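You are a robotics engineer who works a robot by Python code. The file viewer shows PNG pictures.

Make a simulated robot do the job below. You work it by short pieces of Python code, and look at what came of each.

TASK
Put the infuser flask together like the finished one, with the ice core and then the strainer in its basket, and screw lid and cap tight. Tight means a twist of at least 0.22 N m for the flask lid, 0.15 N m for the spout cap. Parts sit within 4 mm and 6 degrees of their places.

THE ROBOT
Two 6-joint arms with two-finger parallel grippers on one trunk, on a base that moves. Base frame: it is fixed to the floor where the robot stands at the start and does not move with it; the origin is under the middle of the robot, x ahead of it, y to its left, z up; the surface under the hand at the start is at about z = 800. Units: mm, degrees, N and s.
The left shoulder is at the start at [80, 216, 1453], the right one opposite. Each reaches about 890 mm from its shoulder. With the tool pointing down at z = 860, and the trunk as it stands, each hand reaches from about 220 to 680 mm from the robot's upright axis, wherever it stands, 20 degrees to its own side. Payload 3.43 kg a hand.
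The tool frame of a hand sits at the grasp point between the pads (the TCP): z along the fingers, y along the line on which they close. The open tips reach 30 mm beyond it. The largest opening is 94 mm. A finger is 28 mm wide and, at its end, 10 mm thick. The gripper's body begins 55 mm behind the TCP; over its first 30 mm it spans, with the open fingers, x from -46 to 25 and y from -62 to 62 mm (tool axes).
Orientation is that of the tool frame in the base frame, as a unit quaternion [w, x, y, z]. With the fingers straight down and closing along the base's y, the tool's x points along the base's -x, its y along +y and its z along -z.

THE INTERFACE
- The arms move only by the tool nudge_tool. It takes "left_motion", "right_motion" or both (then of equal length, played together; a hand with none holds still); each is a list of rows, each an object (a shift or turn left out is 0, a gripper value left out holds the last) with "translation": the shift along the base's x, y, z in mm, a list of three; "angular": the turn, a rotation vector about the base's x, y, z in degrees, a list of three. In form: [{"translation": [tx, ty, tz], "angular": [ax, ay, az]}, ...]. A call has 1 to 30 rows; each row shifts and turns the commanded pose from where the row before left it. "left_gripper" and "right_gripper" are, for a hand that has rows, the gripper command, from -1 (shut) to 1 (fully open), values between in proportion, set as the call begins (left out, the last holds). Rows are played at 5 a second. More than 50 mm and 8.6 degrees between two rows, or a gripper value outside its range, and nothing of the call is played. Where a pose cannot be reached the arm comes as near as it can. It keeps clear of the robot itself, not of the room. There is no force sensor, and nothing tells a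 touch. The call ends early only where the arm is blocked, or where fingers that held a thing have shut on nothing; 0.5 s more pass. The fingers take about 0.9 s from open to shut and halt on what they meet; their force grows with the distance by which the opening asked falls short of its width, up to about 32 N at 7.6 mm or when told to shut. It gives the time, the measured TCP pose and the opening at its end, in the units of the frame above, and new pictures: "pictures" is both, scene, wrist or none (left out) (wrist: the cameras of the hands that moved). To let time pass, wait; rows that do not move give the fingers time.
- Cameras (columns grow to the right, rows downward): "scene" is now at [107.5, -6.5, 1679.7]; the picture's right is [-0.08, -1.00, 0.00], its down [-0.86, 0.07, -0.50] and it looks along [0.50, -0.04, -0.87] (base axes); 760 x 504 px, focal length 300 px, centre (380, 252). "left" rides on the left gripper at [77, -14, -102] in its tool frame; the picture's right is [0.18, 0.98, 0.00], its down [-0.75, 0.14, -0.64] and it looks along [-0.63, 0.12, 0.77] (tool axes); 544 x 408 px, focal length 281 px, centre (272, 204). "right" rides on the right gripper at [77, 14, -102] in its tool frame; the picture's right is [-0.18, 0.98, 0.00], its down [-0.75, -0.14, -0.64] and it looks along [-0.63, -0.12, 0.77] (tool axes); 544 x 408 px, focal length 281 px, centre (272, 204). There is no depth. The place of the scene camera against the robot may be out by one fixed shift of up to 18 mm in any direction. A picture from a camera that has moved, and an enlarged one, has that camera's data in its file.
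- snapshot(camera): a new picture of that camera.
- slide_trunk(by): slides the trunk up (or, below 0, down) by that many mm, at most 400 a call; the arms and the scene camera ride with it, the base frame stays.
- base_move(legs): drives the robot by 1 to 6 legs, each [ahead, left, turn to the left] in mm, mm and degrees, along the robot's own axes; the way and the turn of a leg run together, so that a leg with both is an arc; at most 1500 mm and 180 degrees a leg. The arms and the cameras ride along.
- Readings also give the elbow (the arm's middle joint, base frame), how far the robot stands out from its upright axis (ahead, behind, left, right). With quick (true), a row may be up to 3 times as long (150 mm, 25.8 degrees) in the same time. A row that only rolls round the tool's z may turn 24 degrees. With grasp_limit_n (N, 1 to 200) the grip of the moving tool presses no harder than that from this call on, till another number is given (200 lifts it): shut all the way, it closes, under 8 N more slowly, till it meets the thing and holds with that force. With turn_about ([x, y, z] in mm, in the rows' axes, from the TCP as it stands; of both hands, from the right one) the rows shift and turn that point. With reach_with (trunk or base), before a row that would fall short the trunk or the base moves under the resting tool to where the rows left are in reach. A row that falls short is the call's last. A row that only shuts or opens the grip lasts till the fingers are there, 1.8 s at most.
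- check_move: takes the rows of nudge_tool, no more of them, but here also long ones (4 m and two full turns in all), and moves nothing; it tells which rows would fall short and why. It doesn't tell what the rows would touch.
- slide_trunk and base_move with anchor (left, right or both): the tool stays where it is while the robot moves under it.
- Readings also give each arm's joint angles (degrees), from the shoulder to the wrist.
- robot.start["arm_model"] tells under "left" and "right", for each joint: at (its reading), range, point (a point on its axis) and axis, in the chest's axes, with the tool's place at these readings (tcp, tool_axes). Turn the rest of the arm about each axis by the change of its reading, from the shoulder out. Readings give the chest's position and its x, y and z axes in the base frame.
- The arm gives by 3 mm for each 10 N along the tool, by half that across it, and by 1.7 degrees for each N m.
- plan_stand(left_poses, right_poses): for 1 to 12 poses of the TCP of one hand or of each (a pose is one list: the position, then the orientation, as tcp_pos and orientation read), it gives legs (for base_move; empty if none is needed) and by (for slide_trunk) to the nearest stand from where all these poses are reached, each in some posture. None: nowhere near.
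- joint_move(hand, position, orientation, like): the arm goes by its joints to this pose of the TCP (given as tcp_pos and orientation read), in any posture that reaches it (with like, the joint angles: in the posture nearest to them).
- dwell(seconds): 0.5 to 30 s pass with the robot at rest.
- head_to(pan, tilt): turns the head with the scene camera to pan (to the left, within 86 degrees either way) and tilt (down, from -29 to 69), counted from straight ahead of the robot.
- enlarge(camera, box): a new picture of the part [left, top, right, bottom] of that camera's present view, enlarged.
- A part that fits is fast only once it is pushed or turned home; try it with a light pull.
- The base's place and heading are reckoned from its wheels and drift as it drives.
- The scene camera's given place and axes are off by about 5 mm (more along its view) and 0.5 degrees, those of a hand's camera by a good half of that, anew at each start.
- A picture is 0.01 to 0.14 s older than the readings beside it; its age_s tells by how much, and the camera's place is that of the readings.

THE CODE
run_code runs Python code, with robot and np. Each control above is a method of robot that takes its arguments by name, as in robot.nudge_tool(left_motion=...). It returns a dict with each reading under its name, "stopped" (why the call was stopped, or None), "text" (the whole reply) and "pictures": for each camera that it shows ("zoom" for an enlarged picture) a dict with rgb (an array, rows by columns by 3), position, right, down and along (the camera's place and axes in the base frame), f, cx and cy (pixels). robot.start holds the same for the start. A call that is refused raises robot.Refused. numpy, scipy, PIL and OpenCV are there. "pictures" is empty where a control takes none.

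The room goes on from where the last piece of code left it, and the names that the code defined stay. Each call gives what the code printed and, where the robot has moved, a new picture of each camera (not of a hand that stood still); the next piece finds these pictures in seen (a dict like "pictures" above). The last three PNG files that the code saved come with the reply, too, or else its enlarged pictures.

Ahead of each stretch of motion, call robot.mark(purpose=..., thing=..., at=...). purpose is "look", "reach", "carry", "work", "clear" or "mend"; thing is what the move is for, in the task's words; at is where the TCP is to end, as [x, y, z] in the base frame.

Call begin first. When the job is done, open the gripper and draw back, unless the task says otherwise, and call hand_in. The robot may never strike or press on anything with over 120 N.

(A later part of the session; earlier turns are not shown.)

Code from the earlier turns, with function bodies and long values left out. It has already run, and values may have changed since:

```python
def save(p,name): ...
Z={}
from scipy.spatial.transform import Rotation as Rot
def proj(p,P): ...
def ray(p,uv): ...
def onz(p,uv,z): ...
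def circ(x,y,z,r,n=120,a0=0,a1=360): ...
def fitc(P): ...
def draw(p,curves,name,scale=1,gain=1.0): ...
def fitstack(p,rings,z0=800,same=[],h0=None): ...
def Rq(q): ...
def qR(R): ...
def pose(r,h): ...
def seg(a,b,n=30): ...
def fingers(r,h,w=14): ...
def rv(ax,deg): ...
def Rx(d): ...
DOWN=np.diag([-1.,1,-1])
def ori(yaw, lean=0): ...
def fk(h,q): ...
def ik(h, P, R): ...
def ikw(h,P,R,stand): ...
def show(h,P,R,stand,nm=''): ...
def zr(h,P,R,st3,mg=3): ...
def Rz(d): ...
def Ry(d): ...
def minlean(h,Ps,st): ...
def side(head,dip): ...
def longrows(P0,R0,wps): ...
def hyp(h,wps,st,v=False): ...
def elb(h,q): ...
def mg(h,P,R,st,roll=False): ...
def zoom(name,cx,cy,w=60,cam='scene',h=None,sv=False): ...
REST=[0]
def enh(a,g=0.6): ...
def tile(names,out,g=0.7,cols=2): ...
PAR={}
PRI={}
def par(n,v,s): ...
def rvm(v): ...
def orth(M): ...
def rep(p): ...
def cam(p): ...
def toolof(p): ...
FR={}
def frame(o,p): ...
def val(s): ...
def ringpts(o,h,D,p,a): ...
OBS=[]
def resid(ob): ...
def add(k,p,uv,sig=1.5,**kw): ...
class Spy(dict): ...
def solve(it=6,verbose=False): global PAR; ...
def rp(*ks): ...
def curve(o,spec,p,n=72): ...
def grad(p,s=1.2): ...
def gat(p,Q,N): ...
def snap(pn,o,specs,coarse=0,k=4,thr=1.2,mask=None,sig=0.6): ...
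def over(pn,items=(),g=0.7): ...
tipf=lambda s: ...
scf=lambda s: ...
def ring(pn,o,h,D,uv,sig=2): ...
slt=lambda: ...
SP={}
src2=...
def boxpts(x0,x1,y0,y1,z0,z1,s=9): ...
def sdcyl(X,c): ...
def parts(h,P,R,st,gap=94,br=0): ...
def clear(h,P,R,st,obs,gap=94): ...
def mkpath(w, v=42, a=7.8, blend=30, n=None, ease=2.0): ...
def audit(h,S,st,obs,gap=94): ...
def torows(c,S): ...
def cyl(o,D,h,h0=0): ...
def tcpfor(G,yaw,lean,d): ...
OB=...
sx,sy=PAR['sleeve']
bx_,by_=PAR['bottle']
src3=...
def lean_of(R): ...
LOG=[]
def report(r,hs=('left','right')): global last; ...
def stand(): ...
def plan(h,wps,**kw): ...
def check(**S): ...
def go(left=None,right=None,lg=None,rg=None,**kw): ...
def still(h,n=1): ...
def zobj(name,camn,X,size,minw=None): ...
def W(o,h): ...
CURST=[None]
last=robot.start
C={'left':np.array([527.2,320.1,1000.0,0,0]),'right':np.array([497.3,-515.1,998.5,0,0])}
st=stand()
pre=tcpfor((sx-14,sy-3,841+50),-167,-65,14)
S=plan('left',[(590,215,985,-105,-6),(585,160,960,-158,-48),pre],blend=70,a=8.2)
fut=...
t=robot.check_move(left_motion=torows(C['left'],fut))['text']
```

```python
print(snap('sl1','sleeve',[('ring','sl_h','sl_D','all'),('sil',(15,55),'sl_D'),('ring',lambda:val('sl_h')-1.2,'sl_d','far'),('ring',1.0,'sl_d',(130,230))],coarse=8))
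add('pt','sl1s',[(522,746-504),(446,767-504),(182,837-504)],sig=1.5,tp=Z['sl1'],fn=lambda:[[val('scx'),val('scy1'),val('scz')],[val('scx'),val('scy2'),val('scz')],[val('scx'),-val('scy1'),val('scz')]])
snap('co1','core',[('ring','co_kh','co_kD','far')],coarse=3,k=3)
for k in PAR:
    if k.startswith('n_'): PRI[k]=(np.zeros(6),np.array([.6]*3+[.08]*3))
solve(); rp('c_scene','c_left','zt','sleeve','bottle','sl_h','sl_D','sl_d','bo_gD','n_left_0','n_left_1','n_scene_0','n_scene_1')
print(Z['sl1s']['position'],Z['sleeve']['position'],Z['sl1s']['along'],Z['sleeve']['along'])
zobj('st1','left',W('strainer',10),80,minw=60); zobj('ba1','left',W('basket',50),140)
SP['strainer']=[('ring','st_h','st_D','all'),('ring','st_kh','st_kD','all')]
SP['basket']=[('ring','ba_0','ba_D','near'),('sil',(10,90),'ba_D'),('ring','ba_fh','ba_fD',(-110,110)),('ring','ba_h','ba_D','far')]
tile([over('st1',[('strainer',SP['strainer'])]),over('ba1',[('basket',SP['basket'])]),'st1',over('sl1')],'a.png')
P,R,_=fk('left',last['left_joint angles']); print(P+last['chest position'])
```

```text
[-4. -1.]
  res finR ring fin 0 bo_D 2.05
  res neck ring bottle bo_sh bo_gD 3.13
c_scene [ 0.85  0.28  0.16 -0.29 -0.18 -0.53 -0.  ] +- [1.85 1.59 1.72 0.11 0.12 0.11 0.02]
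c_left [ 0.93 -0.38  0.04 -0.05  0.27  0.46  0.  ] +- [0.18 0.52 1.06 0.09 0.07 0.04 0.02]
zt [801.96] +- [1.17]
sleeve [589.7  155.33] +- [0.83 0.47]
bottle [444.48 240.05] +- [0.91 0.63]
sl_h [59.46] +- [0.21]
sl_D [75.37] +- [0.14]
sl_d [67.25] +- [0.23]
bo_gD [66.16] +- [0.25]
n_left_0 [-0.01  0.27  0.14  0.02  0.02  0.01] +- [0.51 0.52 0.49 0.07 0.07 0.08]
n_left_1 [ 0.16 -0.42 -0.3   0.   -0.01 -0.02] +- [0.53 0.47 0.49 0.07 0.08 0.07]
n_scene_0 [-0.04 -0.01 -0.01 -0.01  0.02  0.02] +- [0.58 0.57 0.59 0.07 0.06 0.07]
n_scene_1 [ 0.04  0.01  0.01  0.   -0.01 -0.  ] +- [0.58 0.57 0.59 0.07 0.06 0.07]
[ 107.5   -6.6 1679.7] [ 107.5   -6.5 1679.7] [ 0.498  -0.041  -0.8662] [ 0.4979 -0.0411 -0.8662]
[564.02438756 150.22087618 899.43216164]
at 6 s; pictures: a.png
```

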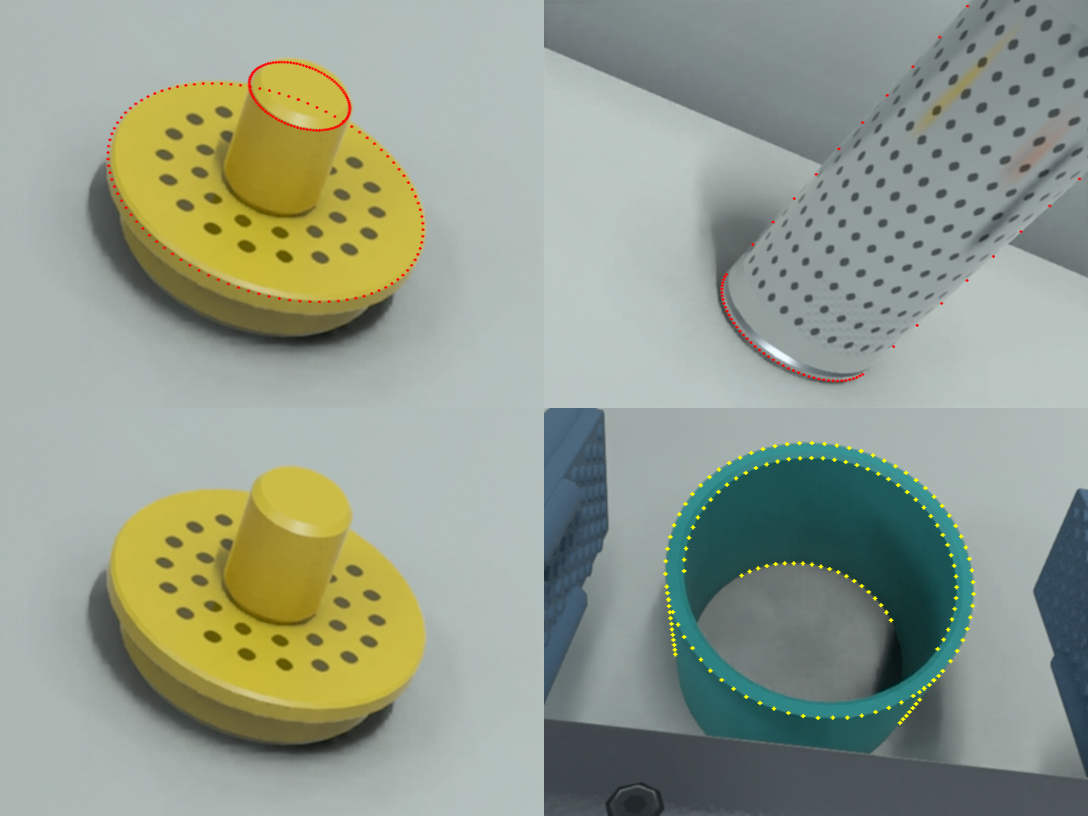

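```python
def actual(h,name='tmp'):
    p=robot.snapshot(camera=h)['pictures'][h]; p['cam']=h; p['rest']=REST[0]; P,R=toolof(p); P2,R2=pose(last,h)
    e=np.degrees(Rot.from_matrix(R@ori(*C[h][3:]).T).as_rotvec()); print('  cam-cmd',(P-C[h][:3]).round(1),e.round(2))
    return P,R
sx,sy=PAR['sleeve']; bx_,by_=PAR['bottle']
off=np.array([.4,1.3,2.6])
g=tcpfor(np.array([sx,sy,842])-off,-167,-65,14)
S=plan('left',[np.array(g)+[-2,0,18,0,0],g],v=20,blend=15); audit('left',S,stand(),OB)
go(left=S); actual('left')
go(left=still('left'),lg=0); actual('left')
zobj('sl2','left',W('sleeve',45),130)
tile([over('sl2',[('sleeve',SP['sleeve'])])],'a.png',cols=1)
```

```text
left rows 5 joint margin 4.5 at 5 {'bottle': (20, 'body', 2), 'bbase': (30, 'body', 5), 'sleeve': (9, 'fing', 5), 'core': (19, 'fing', 4), 'table': (19, 'fing', 5)} q end [-19.   3.   0.  63. -81. -29. -86.]
t 7.2 stopped None chest [0.2, 0.7, 1453.6] base [-0.6, 1.3, 0.0]
  left cmd [ 576.9  151.2  845.3 -167.   -65. ] meas-cmd [0.5 0.3 0.6] [-0.26  0.12 -0.22] gap 93.8 q [-18.3, 3.1, 0.0, 63.5, -80.3, -28.3, -86.5]
  cam-cmd [1.2 1.5 1.7] [-0.3   0.02 -0.19]
t 8.3 stopped None chest [0.2, 0.7, 1453.6] base [-0.6, 1.3, 0.0]
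  left cmd [ 576.9  151.2  845.3 -167.   -65. ] meas-cmd [0.4 0.1 0.5] [-0.26  0.12 -0.22] gap 76.7 q [-18.4, 3.1, 0.0, 63.4, -80.3, -28.3, -86.4]
  cam-cmd [1.1 1.2 1.6] [-0.31  0.02 -0.21]
at 8 s; pictures: scene, left, a.png
```

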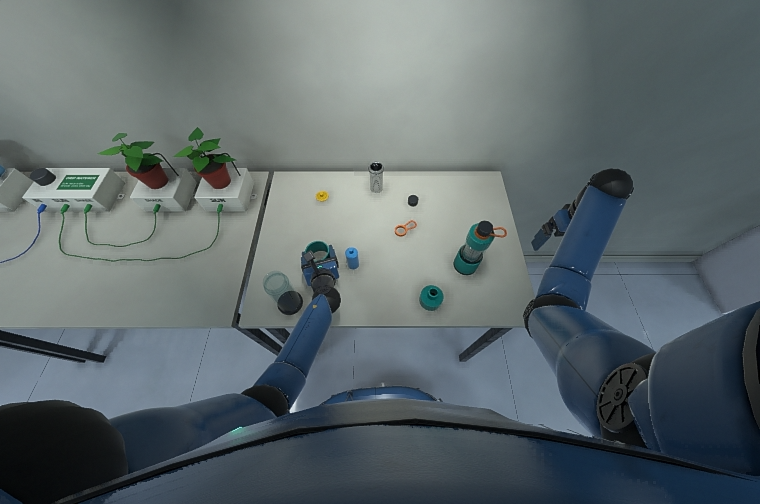

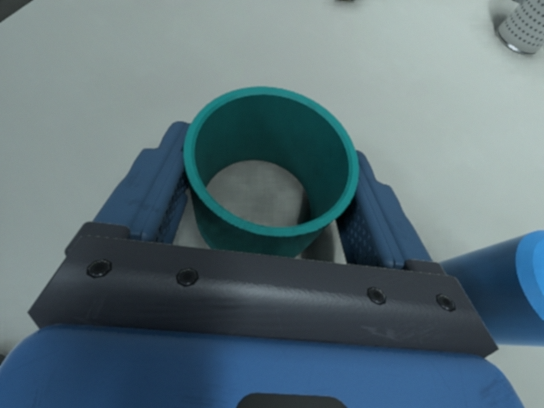

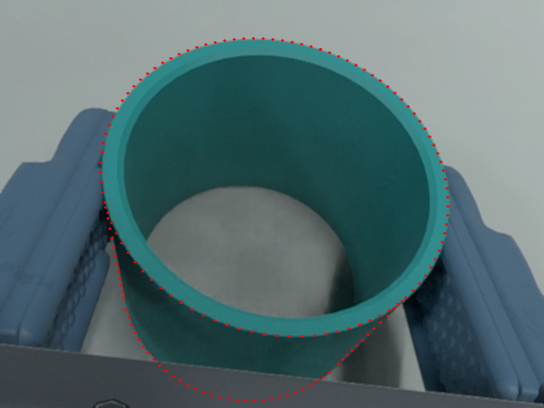

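```python
def inhand(name,h,Ow,tp,Rw=np.eye(3),st=1.5,sr=1.0):
    # object frame fixed in the tool; starts from world pose (Ow,Rw) at picture tp
    P,R=toolof(tp); o0=R.T@(np.array(Ow)-P); R0=R.T@Rw
    par(name,np.zeros(5),[st]*3+[sr]*2)
    def loc(): e=PAR[name]; return o0+R0@e[:3], R0@rvm([e[3],e[4],0])
    def fr(p):
        P,R=toolof(p if p['cam']==h else HP[(h,p['rest'])]); o,Q=loc(); return P+R@o,R@Q
    FR[name]=fr; LOC[name]=loc
LOC={};HP={}
sli=lambda:val('sl_h')-1.2
SLH=[('ring','sl_h','sl_D','all'),('sil',(18,40),'sl_D'),('ring',sli,'sl_d','far'),('ring',1.0,'sl_d',(115,245))]
inhand('slA','left',W('sleeve',0),Z['sl2'],Rz(13),sr=.3)
snap('sl2','slA',SLH,coarse=4); solve(); rp('slA','sl_D','sl_h','c_left','zt'); print(LOC['slA']())
zoom('f1',172,190,130,'left');zoom('f2',368,215,130,'left'); zobj('sl2s','scene',W('sleeve',45),130)
tile(['f1','f2','sl2s',over('sl2')],'a.png',g=.55)
```

```text
res finR ring fin 0 bo_D 2.05
  res neck ring bottle bo_sh bo_gD 3.12
slA [-0.06 -0.34 -0.05 -0.03  0.03] +- [0.64 0.15 0.76 0.16 0.16]
sl_D [75.37] +- [0.13]
sl_h [59.47] +- [0.19]
c_left [ 0.94 -0.37  0.02 -0.05  0.27  0.47  0.  ] +- [0.17 0.47 0.85 0.09 0.07 0.04 0.02]
zt [801.97] +- [0.97]
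(array([-35.7164544 ,  -0.13807533,  29.95862101]), array([[ 0.42350003,  0.00273734,  0.90589195],
       [-0.00364469, -0.99998219,  0.00472553],
       [ 0.90588876, -0.00530296, -0.42348251]]))
at 8 s; pictures: a.png
```

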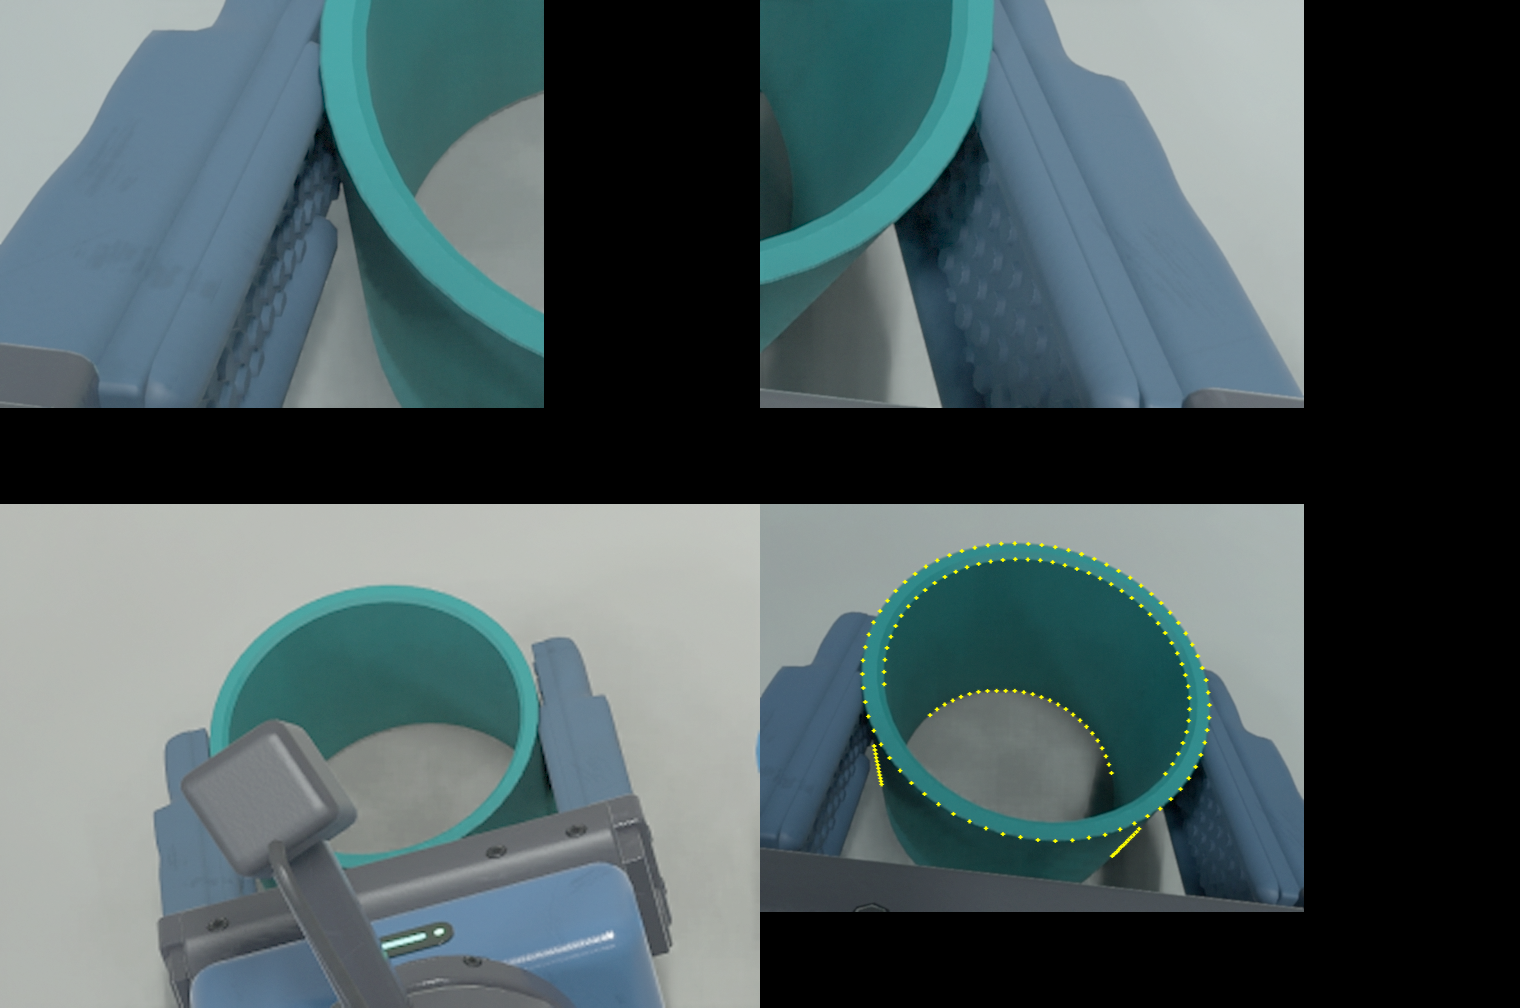

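```python
def ori(yaw,lean=0,tilt=0): return Rz(yaw)@Rx(tilt)@Ry(-lean)@DOWN
src2=src2.replace("for j in range(5)","for j in range(6)").replace("ori(s[3],s[4])","ori(*s[3:])").replace("ori(c[3],c[4])","ori(*c[3:])").replace("+[yaw,lean]","+[yaw,lean,0]").replace("boxpts(40,100,s-24,s+24,-135,-82,12)","boxpts(60,103,s-20,s+20,-130,-88,10)")
exec(src2)
for h in C: C[h]=np.r_[C[h],0][:6]
def plan(h,wps,**kw): return mkpath([C[h]]+[(list(w)+[0,0])[:6] for w in wps],**kw)
def tcp_obj(name,O,yaw,lean=0,tilt=0,off=(0,0,0)):
    o,Q=LOC[name](); return np.r_[np.array(O,float)-ori(yaw,lean,tilt)@o-off,yaw,lean,tilt]
def heldclear(name,S,D,H,obs):
    o,Q=LOC[name](); X=np.vstack([circ(0,0,z,D/2,24) for z in np.linspace(0,H,6)]+[circ(0,0,0,D/4,12)])@Q.T+o
    print('  held clear',{n:round(min(sdcyl(s[:3]+X@ori(*s[3:]).T,c).min() for s in S)) for n,c in obs.items()})
off=np.array([1.0,1.2,1.2]); OB.pop('sleeve',None)
T=tcp_obj('slA',W('bottle',181),-161,-65,off=off)
S=plan('left',[C['left']+[-10,0,195,0,0,0],T+[0,0,14,0,0,0],T],blend=[70,12]); audit('left',S,stand(),OB,76); heldclear('slA',S,75.5,60,OB); check(left=S)
robot.mark(purpose='carry',thing='sleeve',at=[float(v) for v in T[:3]-[0,0,170]])
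go(left=S); actual('left')
zobj('sl3','left',W('bottle',215),150); HP[('left',REST[0])]=Z['sl3']; zobj('sl3s','scene',W('bottle',140),260)
NECK=[('ring','bo_h','bo_nD','all'),('ring','bo_h','bo_nd','all'),('ring','bo_sh','bo_gD','all')]
tile([over('sl3',[('slA',SLH),('bottle',NECK)]),over('sl3s',[('slA',SP['sleeve']),('bottle',SP['bottle'])])],'a.png')
```

```text
left rows 11 joint margin 5.8 at 1 {'bottle': (19, 'body', 4), 'bbase': (39, 'body', 1), 'core': (20, 'body', 1), 'table': (32, 'fing', 1)} q end [ -13.  -28.    0.  124.  -44.  -44. -130.]
  held clear {'bottle': 12, 'bbase': 91, 'core': 53, 'lid': 305, 'basket': 295, 'fin': 400, 'finloop': 468, 'cap': 345}
every row is in reach
t 11.0 stopped None chest [0.9, 0.7, 1453.6] base [-0.6, 1.3, 0.0]
  left cmd [ 432.1  234.8 1026.8 -161.   -65.     0. ] meas-cmd [ 1.2 -0.2  1.6] [ 0.01  0.01 -0.16] gap 76.7 q [-13.0, -28.1, 0.0, 124.5, -43.4, -43.9, -131.1]
  cam-cmd [ 0.8 -0.7  2.7] [ 0.06 -0.02 -0.28]
at 11 s; pictures: scene, left, a.png
```

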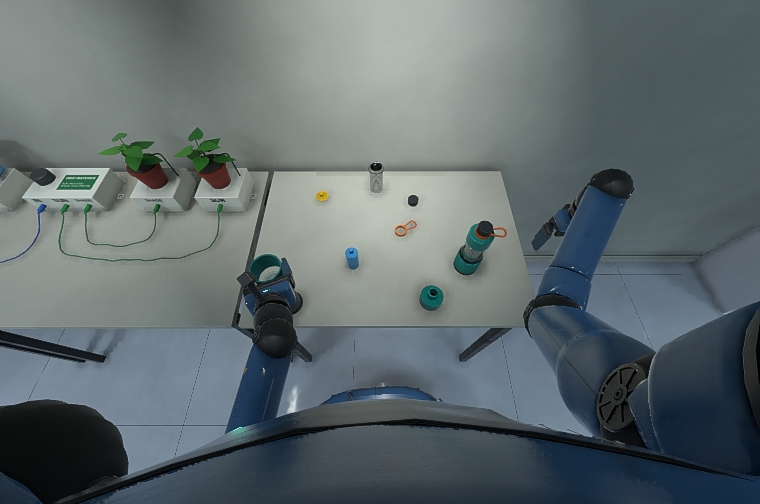

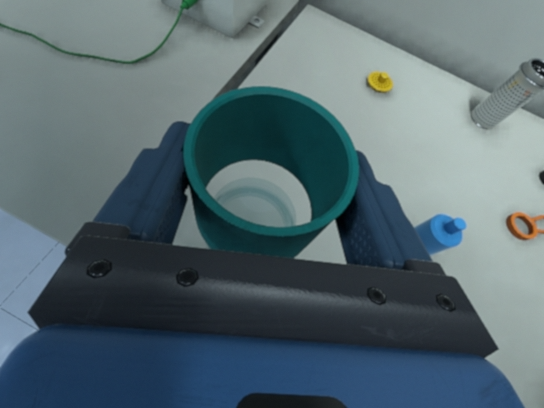

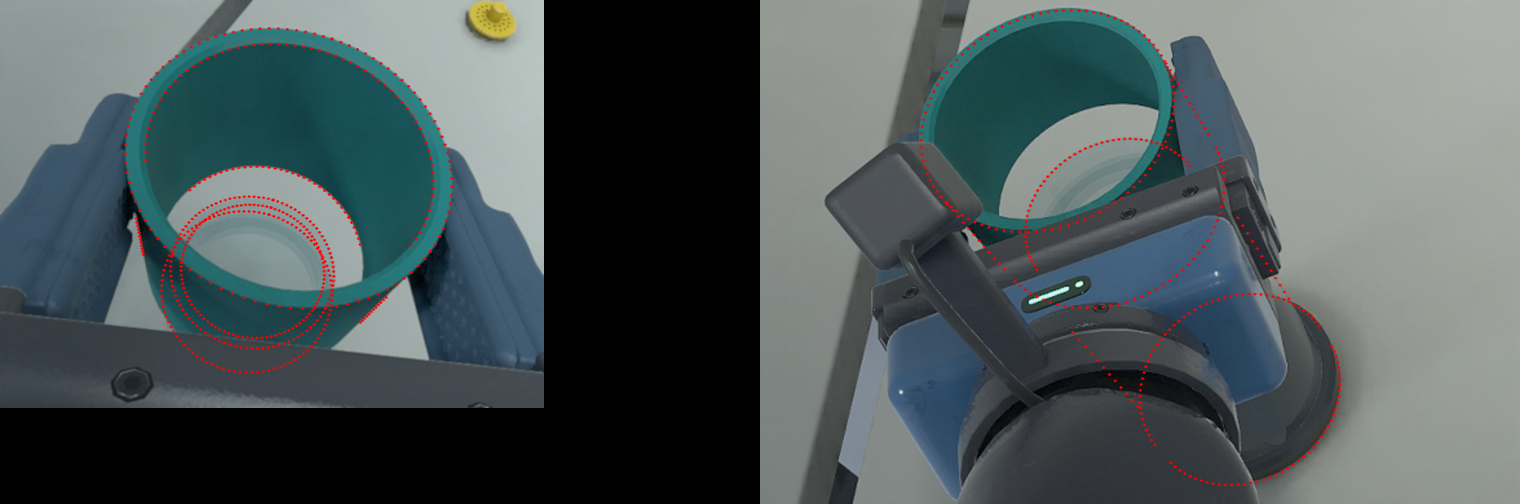

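```python
zobj('nk3','left',W('bottle',172),100)
print(snap('nk3','bottle',[('ring','bo_h','bo_nD',(105,250))],coarse=4,thr=.6))
inhand('slB','left',frame('slA',Z['sl3'])[0],Z['sl3'],frame('slA',Z['sl3'])[1],st=.3,sr=.3)
snap('sl3','slA',SLH); snap('nk3','slA',SLH[3:])
snap('sl3s','slA',[('ring','sl_h','sl_D',(100,260)),('ring',1.0,'sl_d',(125,235))],coarse=3,k=3)
snap('sl3s','bottle',[('ring','bo_h','bo_nD',(130,235)),('ring','bo_0','bo_D',(-20,70))],coarse=3,k=2.5,thr=.6)
zobj('co3','left',W('core',50),130); zobj('st3','left',W('strainer',10),80,minw=60); zobj('ba3','left',W('basket',55),150); zobj('lo3','left',W('loop',5),110)
SP['loop']=[('ring',0,'lo_D',(-60,60)),('ring','lo_h','lo_D','all'),('ring',lambda:val('lo_h')-.8,'lo_d','all')]
print(snap('co3','core',SP['core'][:3]+[('ring','co_kh','co_kD','far')],coarse=8,k=3))
solve(); rp('slA','bottle','bo_h','bo_nD','n_left_4','n_scene_4','c_left','c_scene','zt','co_h','co_kh','co_D','core')
def rel(name,p,o='bottle'):
    O,R=frame(name,p); print(name,'origin - axis',(O-W(o,0)).round(2),'tilt xy deg',np.degrees(R[:2,2]).round(2)); return O-W(o,0),np.degrees(R[:2,2])
rel('slA',Z['sl3'])
tile([over('nk3',[('bottle',NECK)]),over('co3',[('core',SP['core'])]),over('st3',[('strainer',SP['strainer'])]),over('ba3',[('basket',SP['basket'])]),over('lo3',[('loop',SP['loop'])]),'ba3'],'a.png',cols=3)
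tile([over('sl3s',[('bottle',SP['bottle'])])],'b.png',cols=1)
```

```text
[3. 3.]
[4. 5.]
  res finR ring fin 0 bo_D 2.24
  res neck ring bottle bo_sh bo_gD 3.12
slA [ 0.29 -0.35 -0.09 -0.05 -0.09] +- [0.6  0.12 0.74 0.1  0.12]
bottle [444.39 239.71] +- [0.68 0.39]
bo_h [168.86] +- [0.68]
bo_nD [57.95] +- [0.32]
n_left_4 [ 0.15  0.24  0.01  0.01 -0.03  0.04] +- [0.34 0.34 0.35 0.05 0.05 0.05]
n_scene_4 [-0.02 -0.   -0.02  0.    0.01  0.  ] +- [0.38 0.38 0.38 0.05 0.05 0.06]
c_left [ 0.93 -0.35  0.12  0.01  0.27  0.46  0.  ] +- [0.15 0.43 0.83 0.07 0.06 0.04 0.02]
c_scene [ 0.64 -0.11  0.44 -0.34 -0.15 -0.51  0.  ] +- [1.35 1.17 1.37 0.08 0.09 0.09 0.02]
zt [801.88] +- [0.89]
co_h [78.63] +- [0.43]
co_kh [98.87] +- [0.42]
co_D [38.75] +- [0.14]
core [564.2   44.69] +- [0.64 0.38]
slA origin - axis [  0.46  -1.13 182.61] tilt xy deg [-0.13 -0.35]
at 11 s; pictures: a.png, b.png
```

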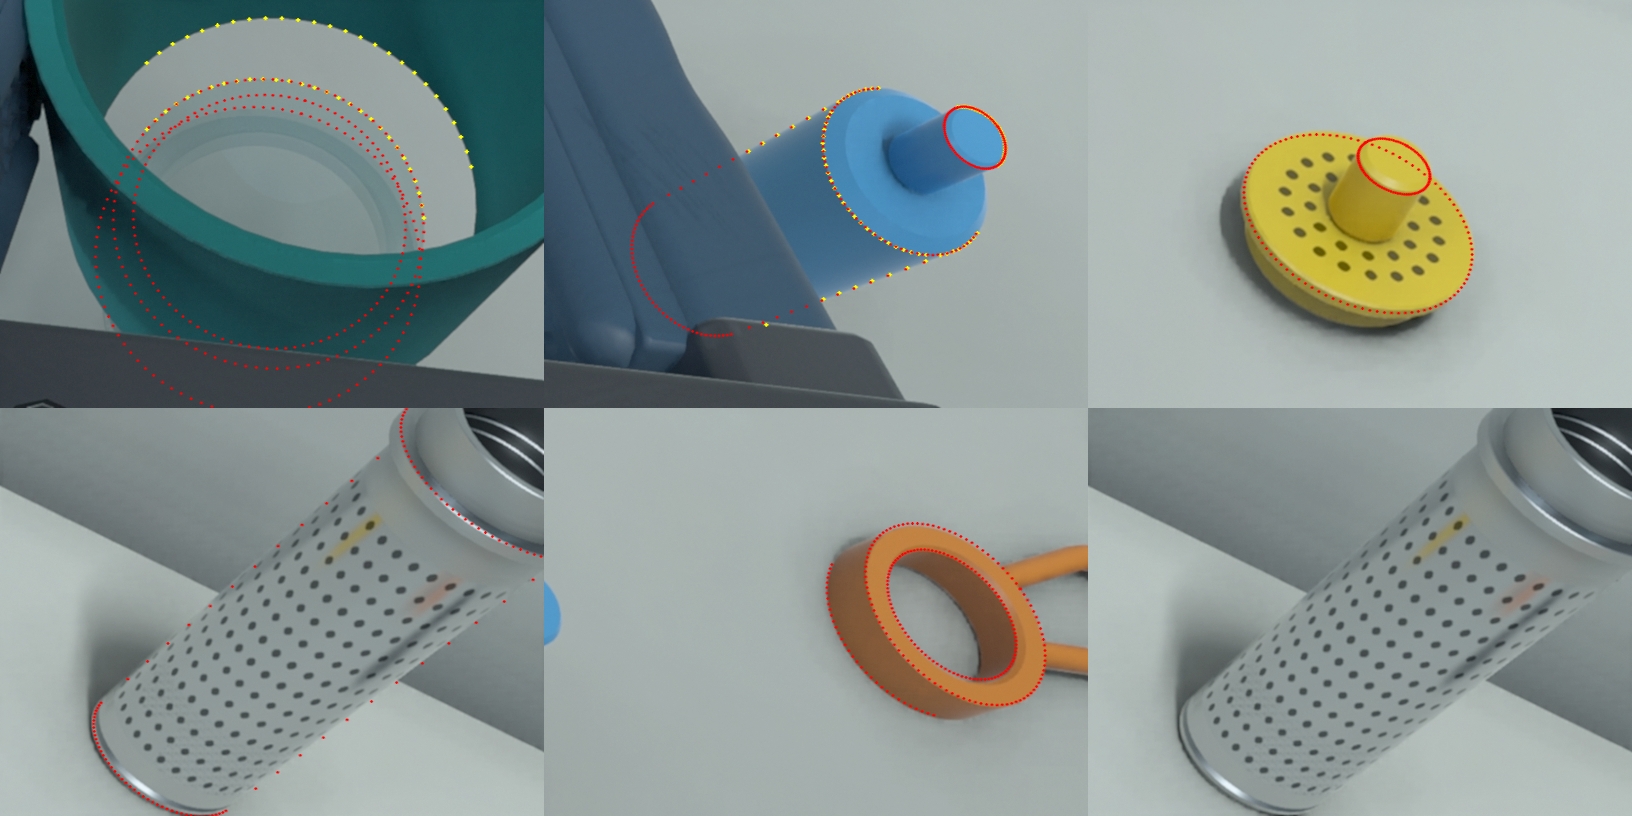

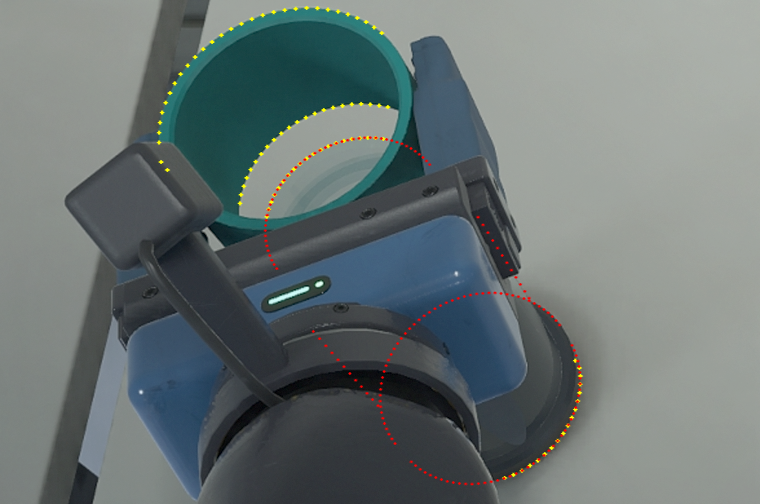

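```python
def decomp(R,yaw0):
    M=R@DOWN.T; y,t,l=Rot.from_matrix(M).as_euler('ZXY',degrees=True); return [y+360*round((yaw0-y)/360),-l,t]
def adjust(h,name,p,target,level=1.0):
    O,R=frame(name,p); P,_=toolof(p); dR=Rot.from_rotvec(level*np.cross(R[:,2],[0,0,1])).as_matrix()
    return np.r_[C[h][:3]+(np.array(target)-O)-(dR-np.eye(3))@(O-P),decomp(dR@ori(*C[h][3:]),C[h][3])]
T=adjust('left','slA',Z['sl3'],W('bottle',154)); print(T)
go(left=plan('left',[T+[0,0,16,0,0,0],T],v=12,blend=8,ease=1)); actual('left')
zobj('sl4','left',W('bottle',190),130); HP[('left',REST[0])]=Z['sl4']; zobj('sl4s','scene',W('bottle',185),150)
snap('sl4','slA',SLH); print(snap('sl4','bottle',[('ring','bo_h','bo_nD',(115,245))],coarse=2,k=3,thr=.6))
snap('sl4s','slA',[('ring','sl_h','sl_D',(100,250))],coarse=3,k=3)
solve(); rel('slA',Z['sl4']); rp('bottle','bo_h')
tile([over('sl4',[('bottle',NECK[:1])]),over('sl4s',[('bottle',NECK[:1])]),'sl4','sl4s'],'a.png')
```

```text
[ 4.31760891e+02  2.36211496e+02  9.98239150e+02 -1.60999383e+02
 -6.47576102e+01  2.91923420e-01]
t 12.3 stopped None chest [0.4, 0.7, 1453.6] base [-0.6, 1.3, 0.0]
  left cmd [ 4.318e+02  2.362e+02  9.982e+02 -1.610e+02 -6.480e+01  3.000e-01] meas-cmd [-0.3  0.1  0.6] [-0.22  0.03 -0.36] gap 76.7 q [-12.1, -28.1, 0.0, 119.4, -46.2, -39.8, -126.7]
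  cam-cmd [2.  0.3 3.1] [-0.07 -0.11 -0.26]
[-2.  2.]
  res finR ring fin 0 bo_D 2.13
  res neck ring bottle bo_sh bo_gD 3.1
slA origin - axis [  1.91   0.34 155.08] tilt xy deg [-0.13  0.14]
bottle [444.33 239.89] +- [0.67 0.33]
bo_h [168.6] +- [0.67]
at 12 s; pictures: scene, left, a.png
```

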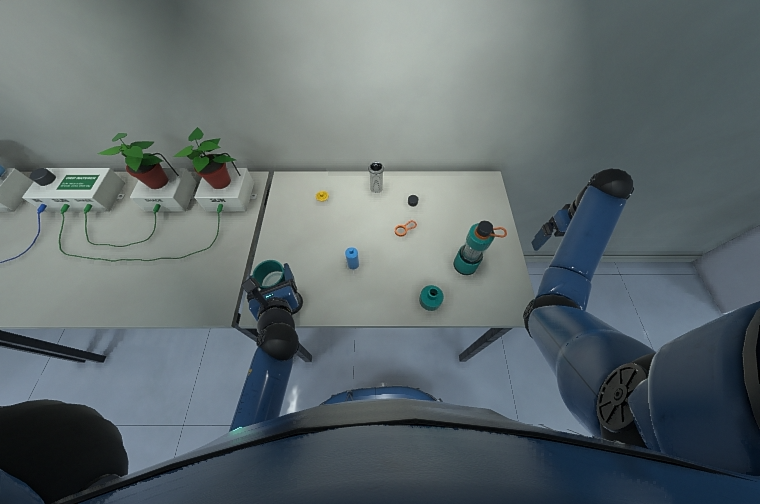

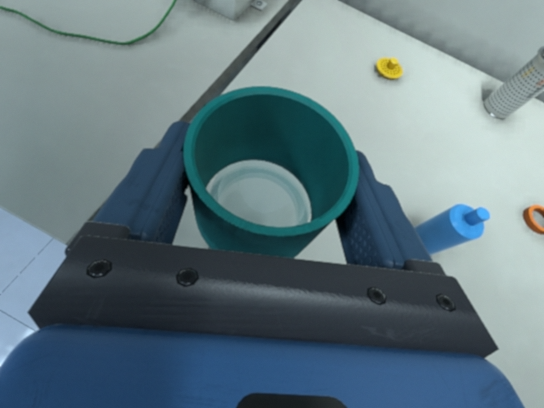

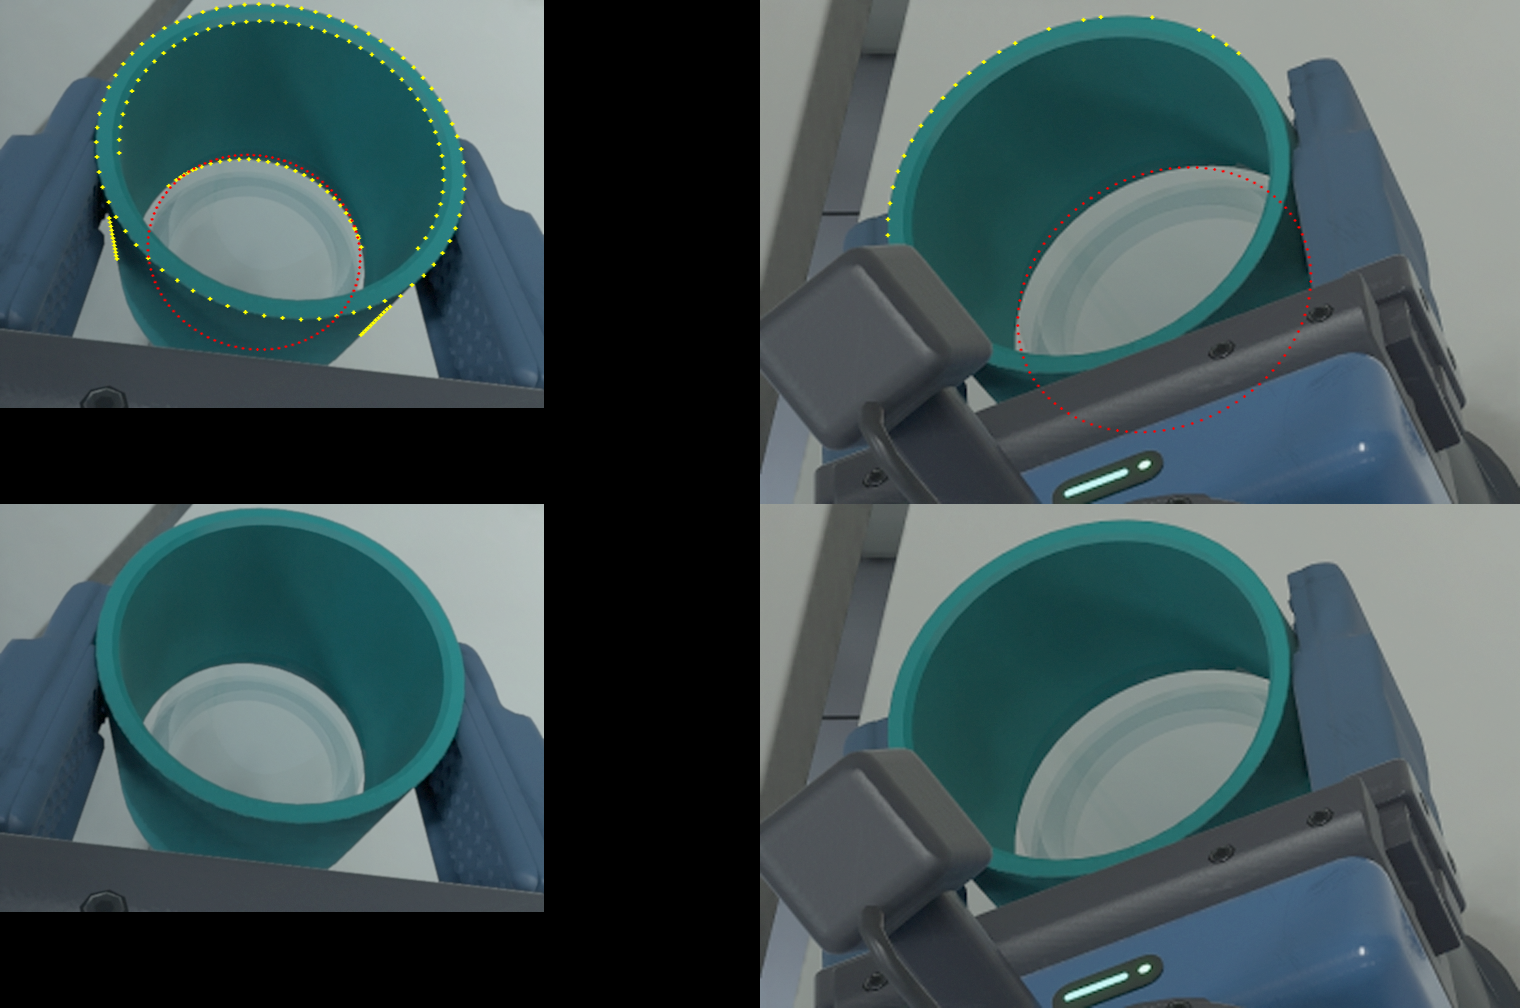

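```python
np.set_printoptions(suppress=True,linewidth=160)
OBS[:]=[ob for ob in OBS if not(ob.get('pn')=='sl4' and ob.get('o')=='bottle') and not (ob.get('pn')=='finR' and ob.get('h')==0) and not (ob.get('pn')=='neck' and ob.get('h')=='bo_sh')]
for k in ('sleeve','sl1s','sl2s','sl3s','sl4s'): print(k,Z[k]['position'],Z[k]['along'],Z[k]['right'])
for n,r_,c_ in LOG:
    P,R,_=fk('left',r_['left_joint angles']); print(n,'fk-cmd',(P+[0.4,.7,1453.6]-c_['left'][:3]).round(1))
par('st_h0',6,2); par('st_pD',41.5,2); par('st_h1',8.5,3); par('st_p0',1,1); par('st_kh1',22,3); par('ba_bD',46,3)
SP['strainer']=[('ring','st_h1','st_D','far'),('ring','st_kh1','st_kD',(140,220)),('ring','st_p0','st_pD',(-55,55))]
OBS[:]=[ob for ob in OBS if ob.get('o')!='strainer']
print(snap('strainer','strainer',SP['strainer'][:1],coarse=4,k=4))
ring('strainer','strainer','st_kh1','st_kD',[(342,197),(372,172),(402,196),(372,222)])
ring('st1','strainer','st_h1','st_D',[(110,140),(140,97),(200,81),(385,142),(415,185),(425,225),(400,283),(330,302),(230,277),(150,222)]); ring('st1','strainer','st_kh1','st_kD',[(250,85),(295,59),(351,103),(305,130)]); ring('st1','strainer','st_p0','st_pD',[(135,258),(190,308),(290,337),(345,325)]); ring('st1','strainer','st_h0','st_D',[(110,192),(160,250),(240,296),(320,314),(385,298)])
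ring('st1','strainer','st_h','st_kD',[(226,175),(250,205),(285,215),(315,205)])
print(snap('st3','strainer',[('ring','st_h1','st_D',(95,150)),('ring','st_h1','st_D',(210,265)),SP['strainer'][2]],coarse=5,k=3), snap('lo3','loop',SP['loop'],coarse=4,k=3))
solve()
zobj('co4','left',W('core',50),170); zobj('st4','left',W('strainer',10),80,minw=60)
print(snap('co4','core',SP['core'][1:3]+[('ring','co_kh','co_kD','far')],coarse=8,k=3),snap('st4','strainer',[('ring','st_h1','st_D',(95,150)),('ring','st_h1','st_D',(210,265)),SP['strainer'][2]],coarse=14,k=3))
print(snap('sl4s','slA',[('ring','sl_h','sl_D',(100,250)),('ring',sli,'sl_d',(100,250))],coarse=12,k=3))
for k in PAR:
    if k.startswith(('n_left','n_right')): PRI[k]=(np.zeros(6),np.array([.9]*3+[.1]*3))
    if k.startswith('n_scene'): PRI[k]=(np.zeros(6),np.array([.25]*3+[.012]*3))
solve(); rel('slA',Z['sl3']); rel('slA',Z['sl4']); rp('bottle','bo_h','zt','n_left_5','n_left_4','n_left_1','n_left_0','n_scene_5','strainer','st_h','st_h0','st_h1','st_kh1','st_kD','st_pD','st_D')
tile([over('co4'),over('st4'),over('sl4s'),over('st1',[('strainer',SP['strainer'])])],'a.png')
```

```text
sleeve [ 107.5   -6.5 1679.7] [ 0.4979 -0.0411 -0.8662] [-0.0823 -0.9966  0.    ]
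sl1s [ 107.5   -6.6 1679.7] [ 0.498  -0.041  -0.8662] [-0.0823 -0.9966 -0.0001]
sl2s [ 107.4   -6.6 1679.7] [ 0.498  -0.041  -0.8662] [-0.0823 -0.9966 -0.0001]
sl3s [ 108.1   -6.5 1679.6] [ 0.4976 -0.0411 -0.8665] [-0.0823 -0.9966  0.    ]
sl4s [ 107.6   -6.5 1679.7] [ 0.4979 -0.0411 -0.8663] [-0.0823 -0.9966  0.    ]
1 fk-cmd [0.2 1.4 2.5]
2 fk-cmd [0.9 1.6 2. ]
3 fk-cmd [0.4 0.9 1.2]
4 fk-cmd [1.3 0.4 2.4]
5 fk-cmd [0.5 1.6 1.5]
[-1.  1.]
[-1.  1.] [0. 2.]
  res st1 ring strainer st_h1 st_D 3.07
  res st1 ring strainer st_h0 st_D 1.71
[ 3. -4.] [ 3. -6.]
[0. 0.]
  res st1 ring strainer st_h1 st_D 3.37
  res st1 ring strainer st_h0 st_D 1.71
slA origin - axis [  0.68  -1.06 182.16] tilt xy deg [-0.14 -0.28]
slA origin - axis [  0.1    0.73 153.67] tilt xy deg [-0.01  0.12]
bottle [444.65 239.72] +- [0.76 0.53]
bo_h [168.74] +- [0.74]
zt [802.16] +- [0.95]
n_left_5 [-0.59  0.11 -0.36  0.03  0.02 -0.  ] +- [0.51 0.55 0.55 0.07 0.06 0.06]
n_left_4 [ 0.65  0.5  -0.19 -0.05 -0.06  0.04] +- [0.5  0.52 0.51 0.06 0.05 0.06]
n_left_1 [ 0.21 -0.77 -0.19  0.01 -0.01 -0.02] +- [0.51 0.48 0.5  0.08 0.06 0.06]
n_left_0 [0.14 0.02 0.34 0.   0.02 0.01] +- [0.66 0.64 0.62 0.08 0.09 0.1 ]
n_scene_5 [ 0.03  0.04  0.03  0.   -0.    0.  ] +- [0.22 0.23 0.24 0.01 0.01 0.01]
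strainer [855.79 152.12] +- [1.18 0.59]
st_h [10.07] +- [0.57]
st_h0 [6.99] +- [0.56]
st_h1 [9.13] +- [0.54]
st_kh1 [22.3] +- [0.54]
st_kD [15.] +- [0.31]
st_pD [40.27] +- [0.57]
st_D [48.11] +- [0.18]
at 12 s; pictures: a.png
```

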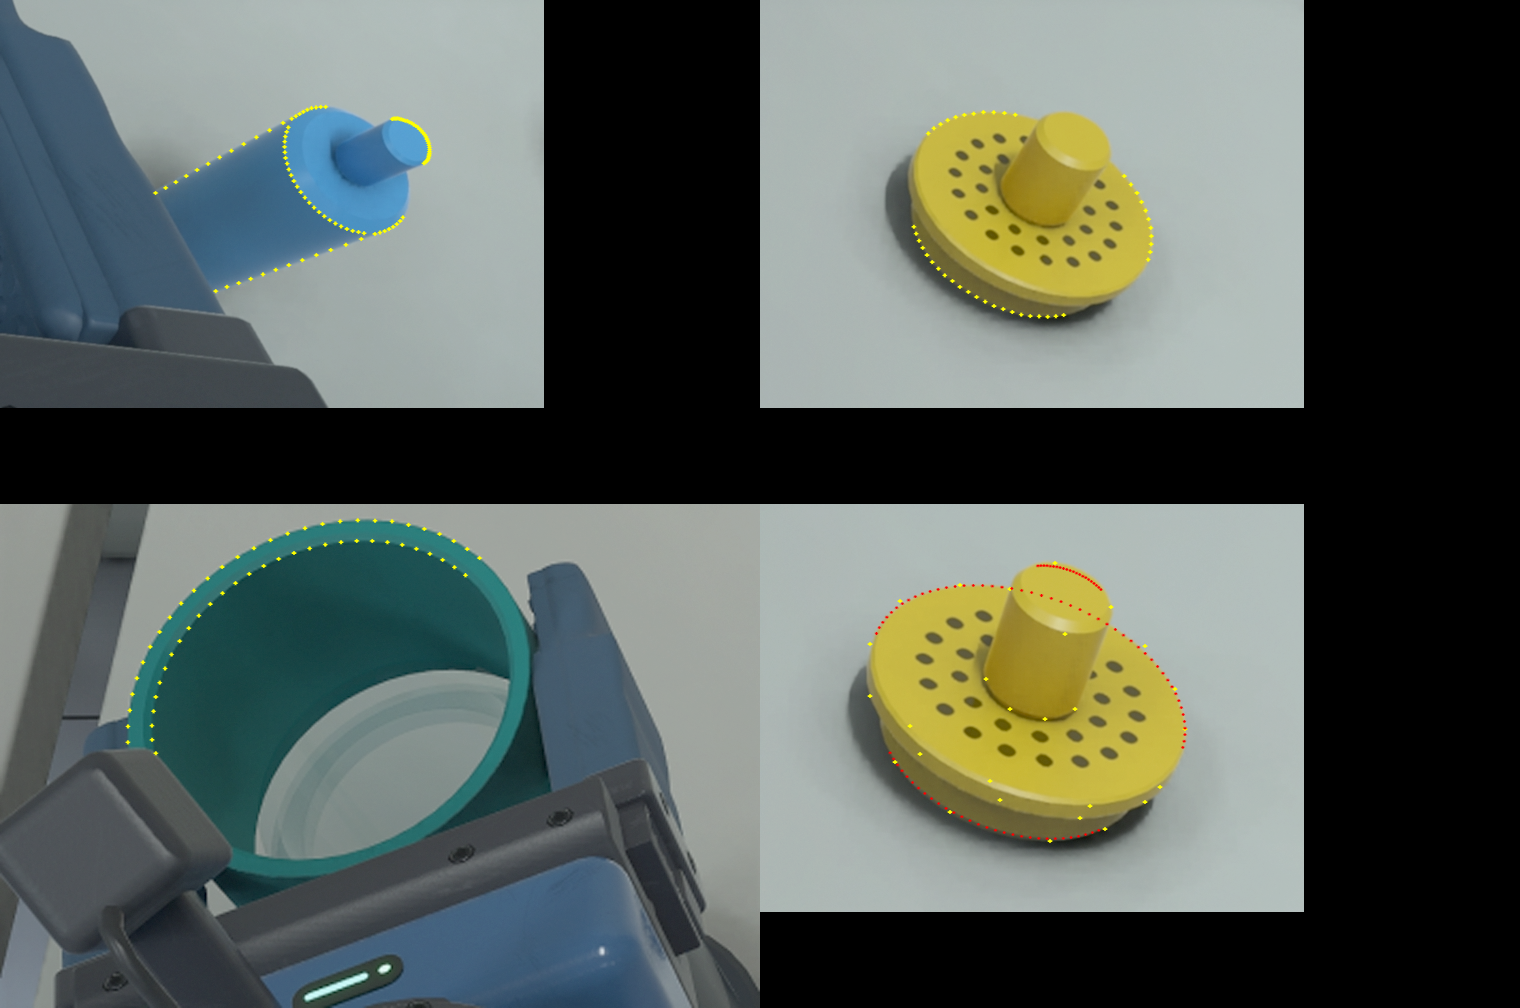

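```python
def actual(h,pr=True):
    p=robot.snapshot(camera=h)['pictures'][h]; p['cam']=h; p['rest']=-1; P,R=toolof(p); P2,R2=pose(last,h)
    P3,R3,_=fk(h,last[h+'_joint angles']); A=np.array(last['chest axes']).T; P3=A@P3+last['chest position']; R3=orth(A@R3)
    e=[np.degrees(Rot.from_matrix(Q@ori(*C[h][3:]).T).as_rotvec()) for Q in (R,R2,R3)]; d=[X-C[h][:3] for X in (P,P2,P3)]
    if pr: print('  dev mean',np.mean(d,0).round(1),np.mean(e,0).round(2),'| cam',d[0].round(1),e[0].round(2),'fk',d[2].round(1),e[2].round(2))
    return np.mean(d,0),np.mean(e,0)
def dz(h,d,dx=0,dy=0,dyaw=0): return C[h]+[dx,dy,d,dyaw,0,0]
go(left=np.array([dz('left',-1.5,0,-.5),dz('left',-4.5,0,-.6),dz('left',-8,0,-.6),dz('left',-12.5,0,-.6)])); d,e=actual('left')
if d[2]<4:
    go(left=plan('left',[dz('left',-40)],v=14,ease=1)); d,e=actual('left')
    if d[2]<4:
        go(left=plan('left',[dz('left',-83)],v=20,ease=2)); d,e=actual('left')
zobj('sl5','left',C['left'][:3]+[12,4,0],150); HP[('left',REST[0])]=Z['sl5']; zobj('sl5s','scene',W('bottle',100),240)
tile([over('sl5',[('slA',SLH),('bottle',SP['bottle'][:2])]),over('sl5s',[('slA',SLH[:1]),('bottle',SP['bottle'])])],'a.png')
```

```text
t 13.3 stopped None chest [0.3, 0.8, 1453.6] base [-0.6, 1.3, 0.0]
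  left cmd [ 431.8  235.6  985.7 -161.   -64.8    0.3] meas-cmd [ 0.7  0.1 -0.1] [-0.14 -0.21 -0.21] gap 76.7 q [-12.4, -27.8, 0.0, 117.0, -48.4, -38.5, -123.8]
  dev mean [0.7 0.7 1.5] [-0.14 -0.19 -0.19] | cam [0.7 0.8 2.7] [-0.13 -0.14 -0.14] fk [0.7 1.2 1.8] [-0.15 -0.2  -0.22]
t 14.5 stopped None chest [0.3, 0.7, 1453.6] base [-0.6, 1.3, 0.0]
  left cmd [ 431.8  235.6  945.7 -161.   -64.8    0.3] meas-cmd [1.2 0.4 0.1] [-0.14 -0.21 -0.21] gap 76.7 q [-12.2, -26.5, 0.0, 108.7, -55.7, -34.1, -114.8]
  dev mean [1.1 0.8 0.2] [-0.12 -0.17 -0.23] | cam [1.1 0.4 0.1] [-0.12 -0.18 -0.27] fk [1.  1.7 0.3] [-0.11 -0.11 -0.21]
t 16.4 stopped None chest [0.3, 0.8, 1453.6] base [-0.6, 1.3, 0.0]
  left cmd [ 431.8  235.6  862.7 -161.   -64.8    0.3] meas-cmd [ 1.   0.4 -0.2] [-0.08 -0.2  -0.31] gap 76.7 q [-12.1, -21.8, 0.0, 90.0, -77.2, -28.3, -89.8]
  dev mean [1.4 1.1 1.1] [-0.13 -0.19 -0.23] | cam [2.3 0.6 2. ] [-0.16 -0.18 -0.2 ] fk [1.  2.3 1.6] [-0.14 -0.18 -0.17]
at 16 s; pictures: scene, left, a.png
```

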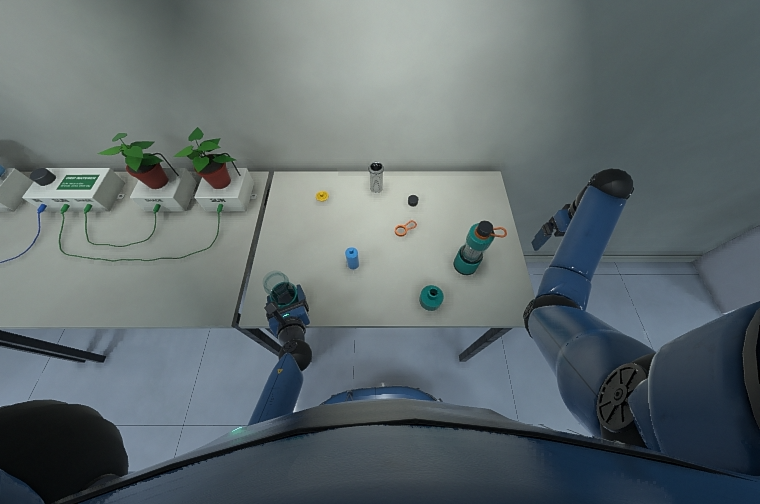

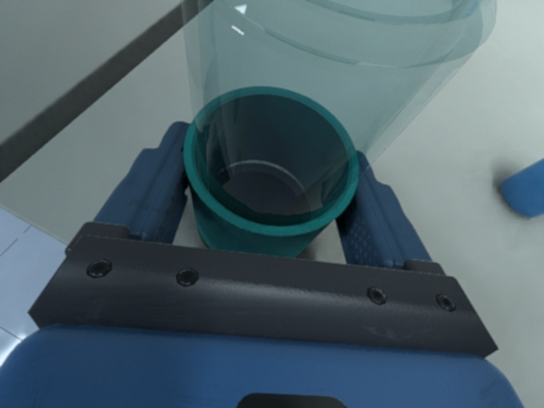

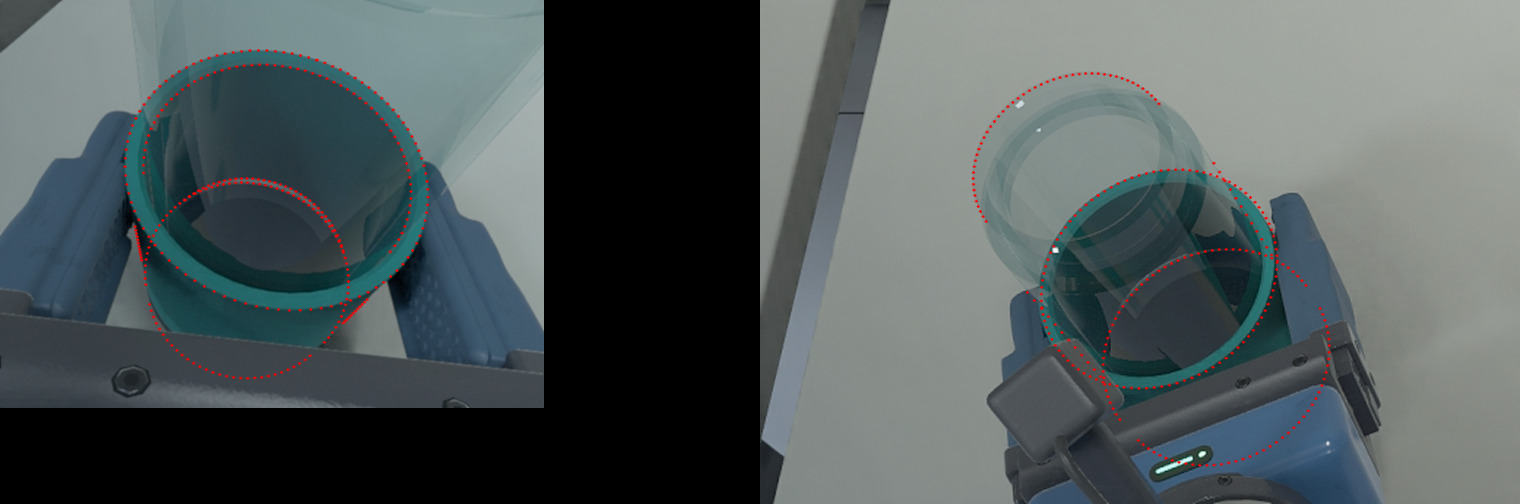

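```python
robot.mark(purpose='work',thing='sleeve',at=[float(v) for v in dz('left',-7)[:3]])
go(left=np.array([dz('left',-3),dz('left',-6),dz('left',-8.5),dz('left',-10.5)])); d,e=actual('left')
zobj('sl6','left',C['left'][:3]+[12,4,0],150); HP[('left',REST[0])]=Z['sl6']; zobj('sl6s','scene',W('bottle',100),240)
snap('sl5s','slA',[('ring','sl_h','sl_D',(10,110)),('ring',sli,'sl_d',(-20,90))],coarse=4,k=2.5)
snap('sl6s','slA',[('ring','sl_h','sl_D',(10,110)),('ring',sli,'sl_d',(-20,90))],coarse=4,k=2.5)
solve(); rel('slA',Z['sl5']); rel('slA',Z['sl6']); rp('bo_bh')
tile([over('sl6',[('slA',SLH)]),over('sl6s',[('bottle',SP['bottle'])])],'a.png')
```

```text
t 17.4 stopped None chest [-1.0, -0.1, 1452.5] base [-0.6, 1.3, 0.0]
  left cmd [ 431.8  235.6  852.2 -161.   -64.8    0.3] meas-cmd [1.6 0.8 5.5] [-0.   -0.45 -0.15] gap 76.6 q [-12.7, -21.0, 0.0, 88.0, -80.1, -28.6, -86.4]
  dev mean [1.8 0.2 6.1] [-0.01 -0.55 -0.16] | cam [1.7 0.1 7.4] [ 0.   -0.61 -0.16] fk [ 2.  -0.4  5.5] [-0.03 -0.59 -0.16]
  res st1 ring strainer st_h1 st_D 3.36
  res st1 ring strainer st_h0 st_D 1.72
slA origin - axis [ 1.17  0.23 17.58] tilt xy deg [-0.1   0.24]
slA origin - axis [ 0.94 -0.06 12.57] tilt xy deg [-0.53  0.08]
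bo_bh [11.12] +- [0.7]
at 17 s; pictures: scene, left, a.png
```

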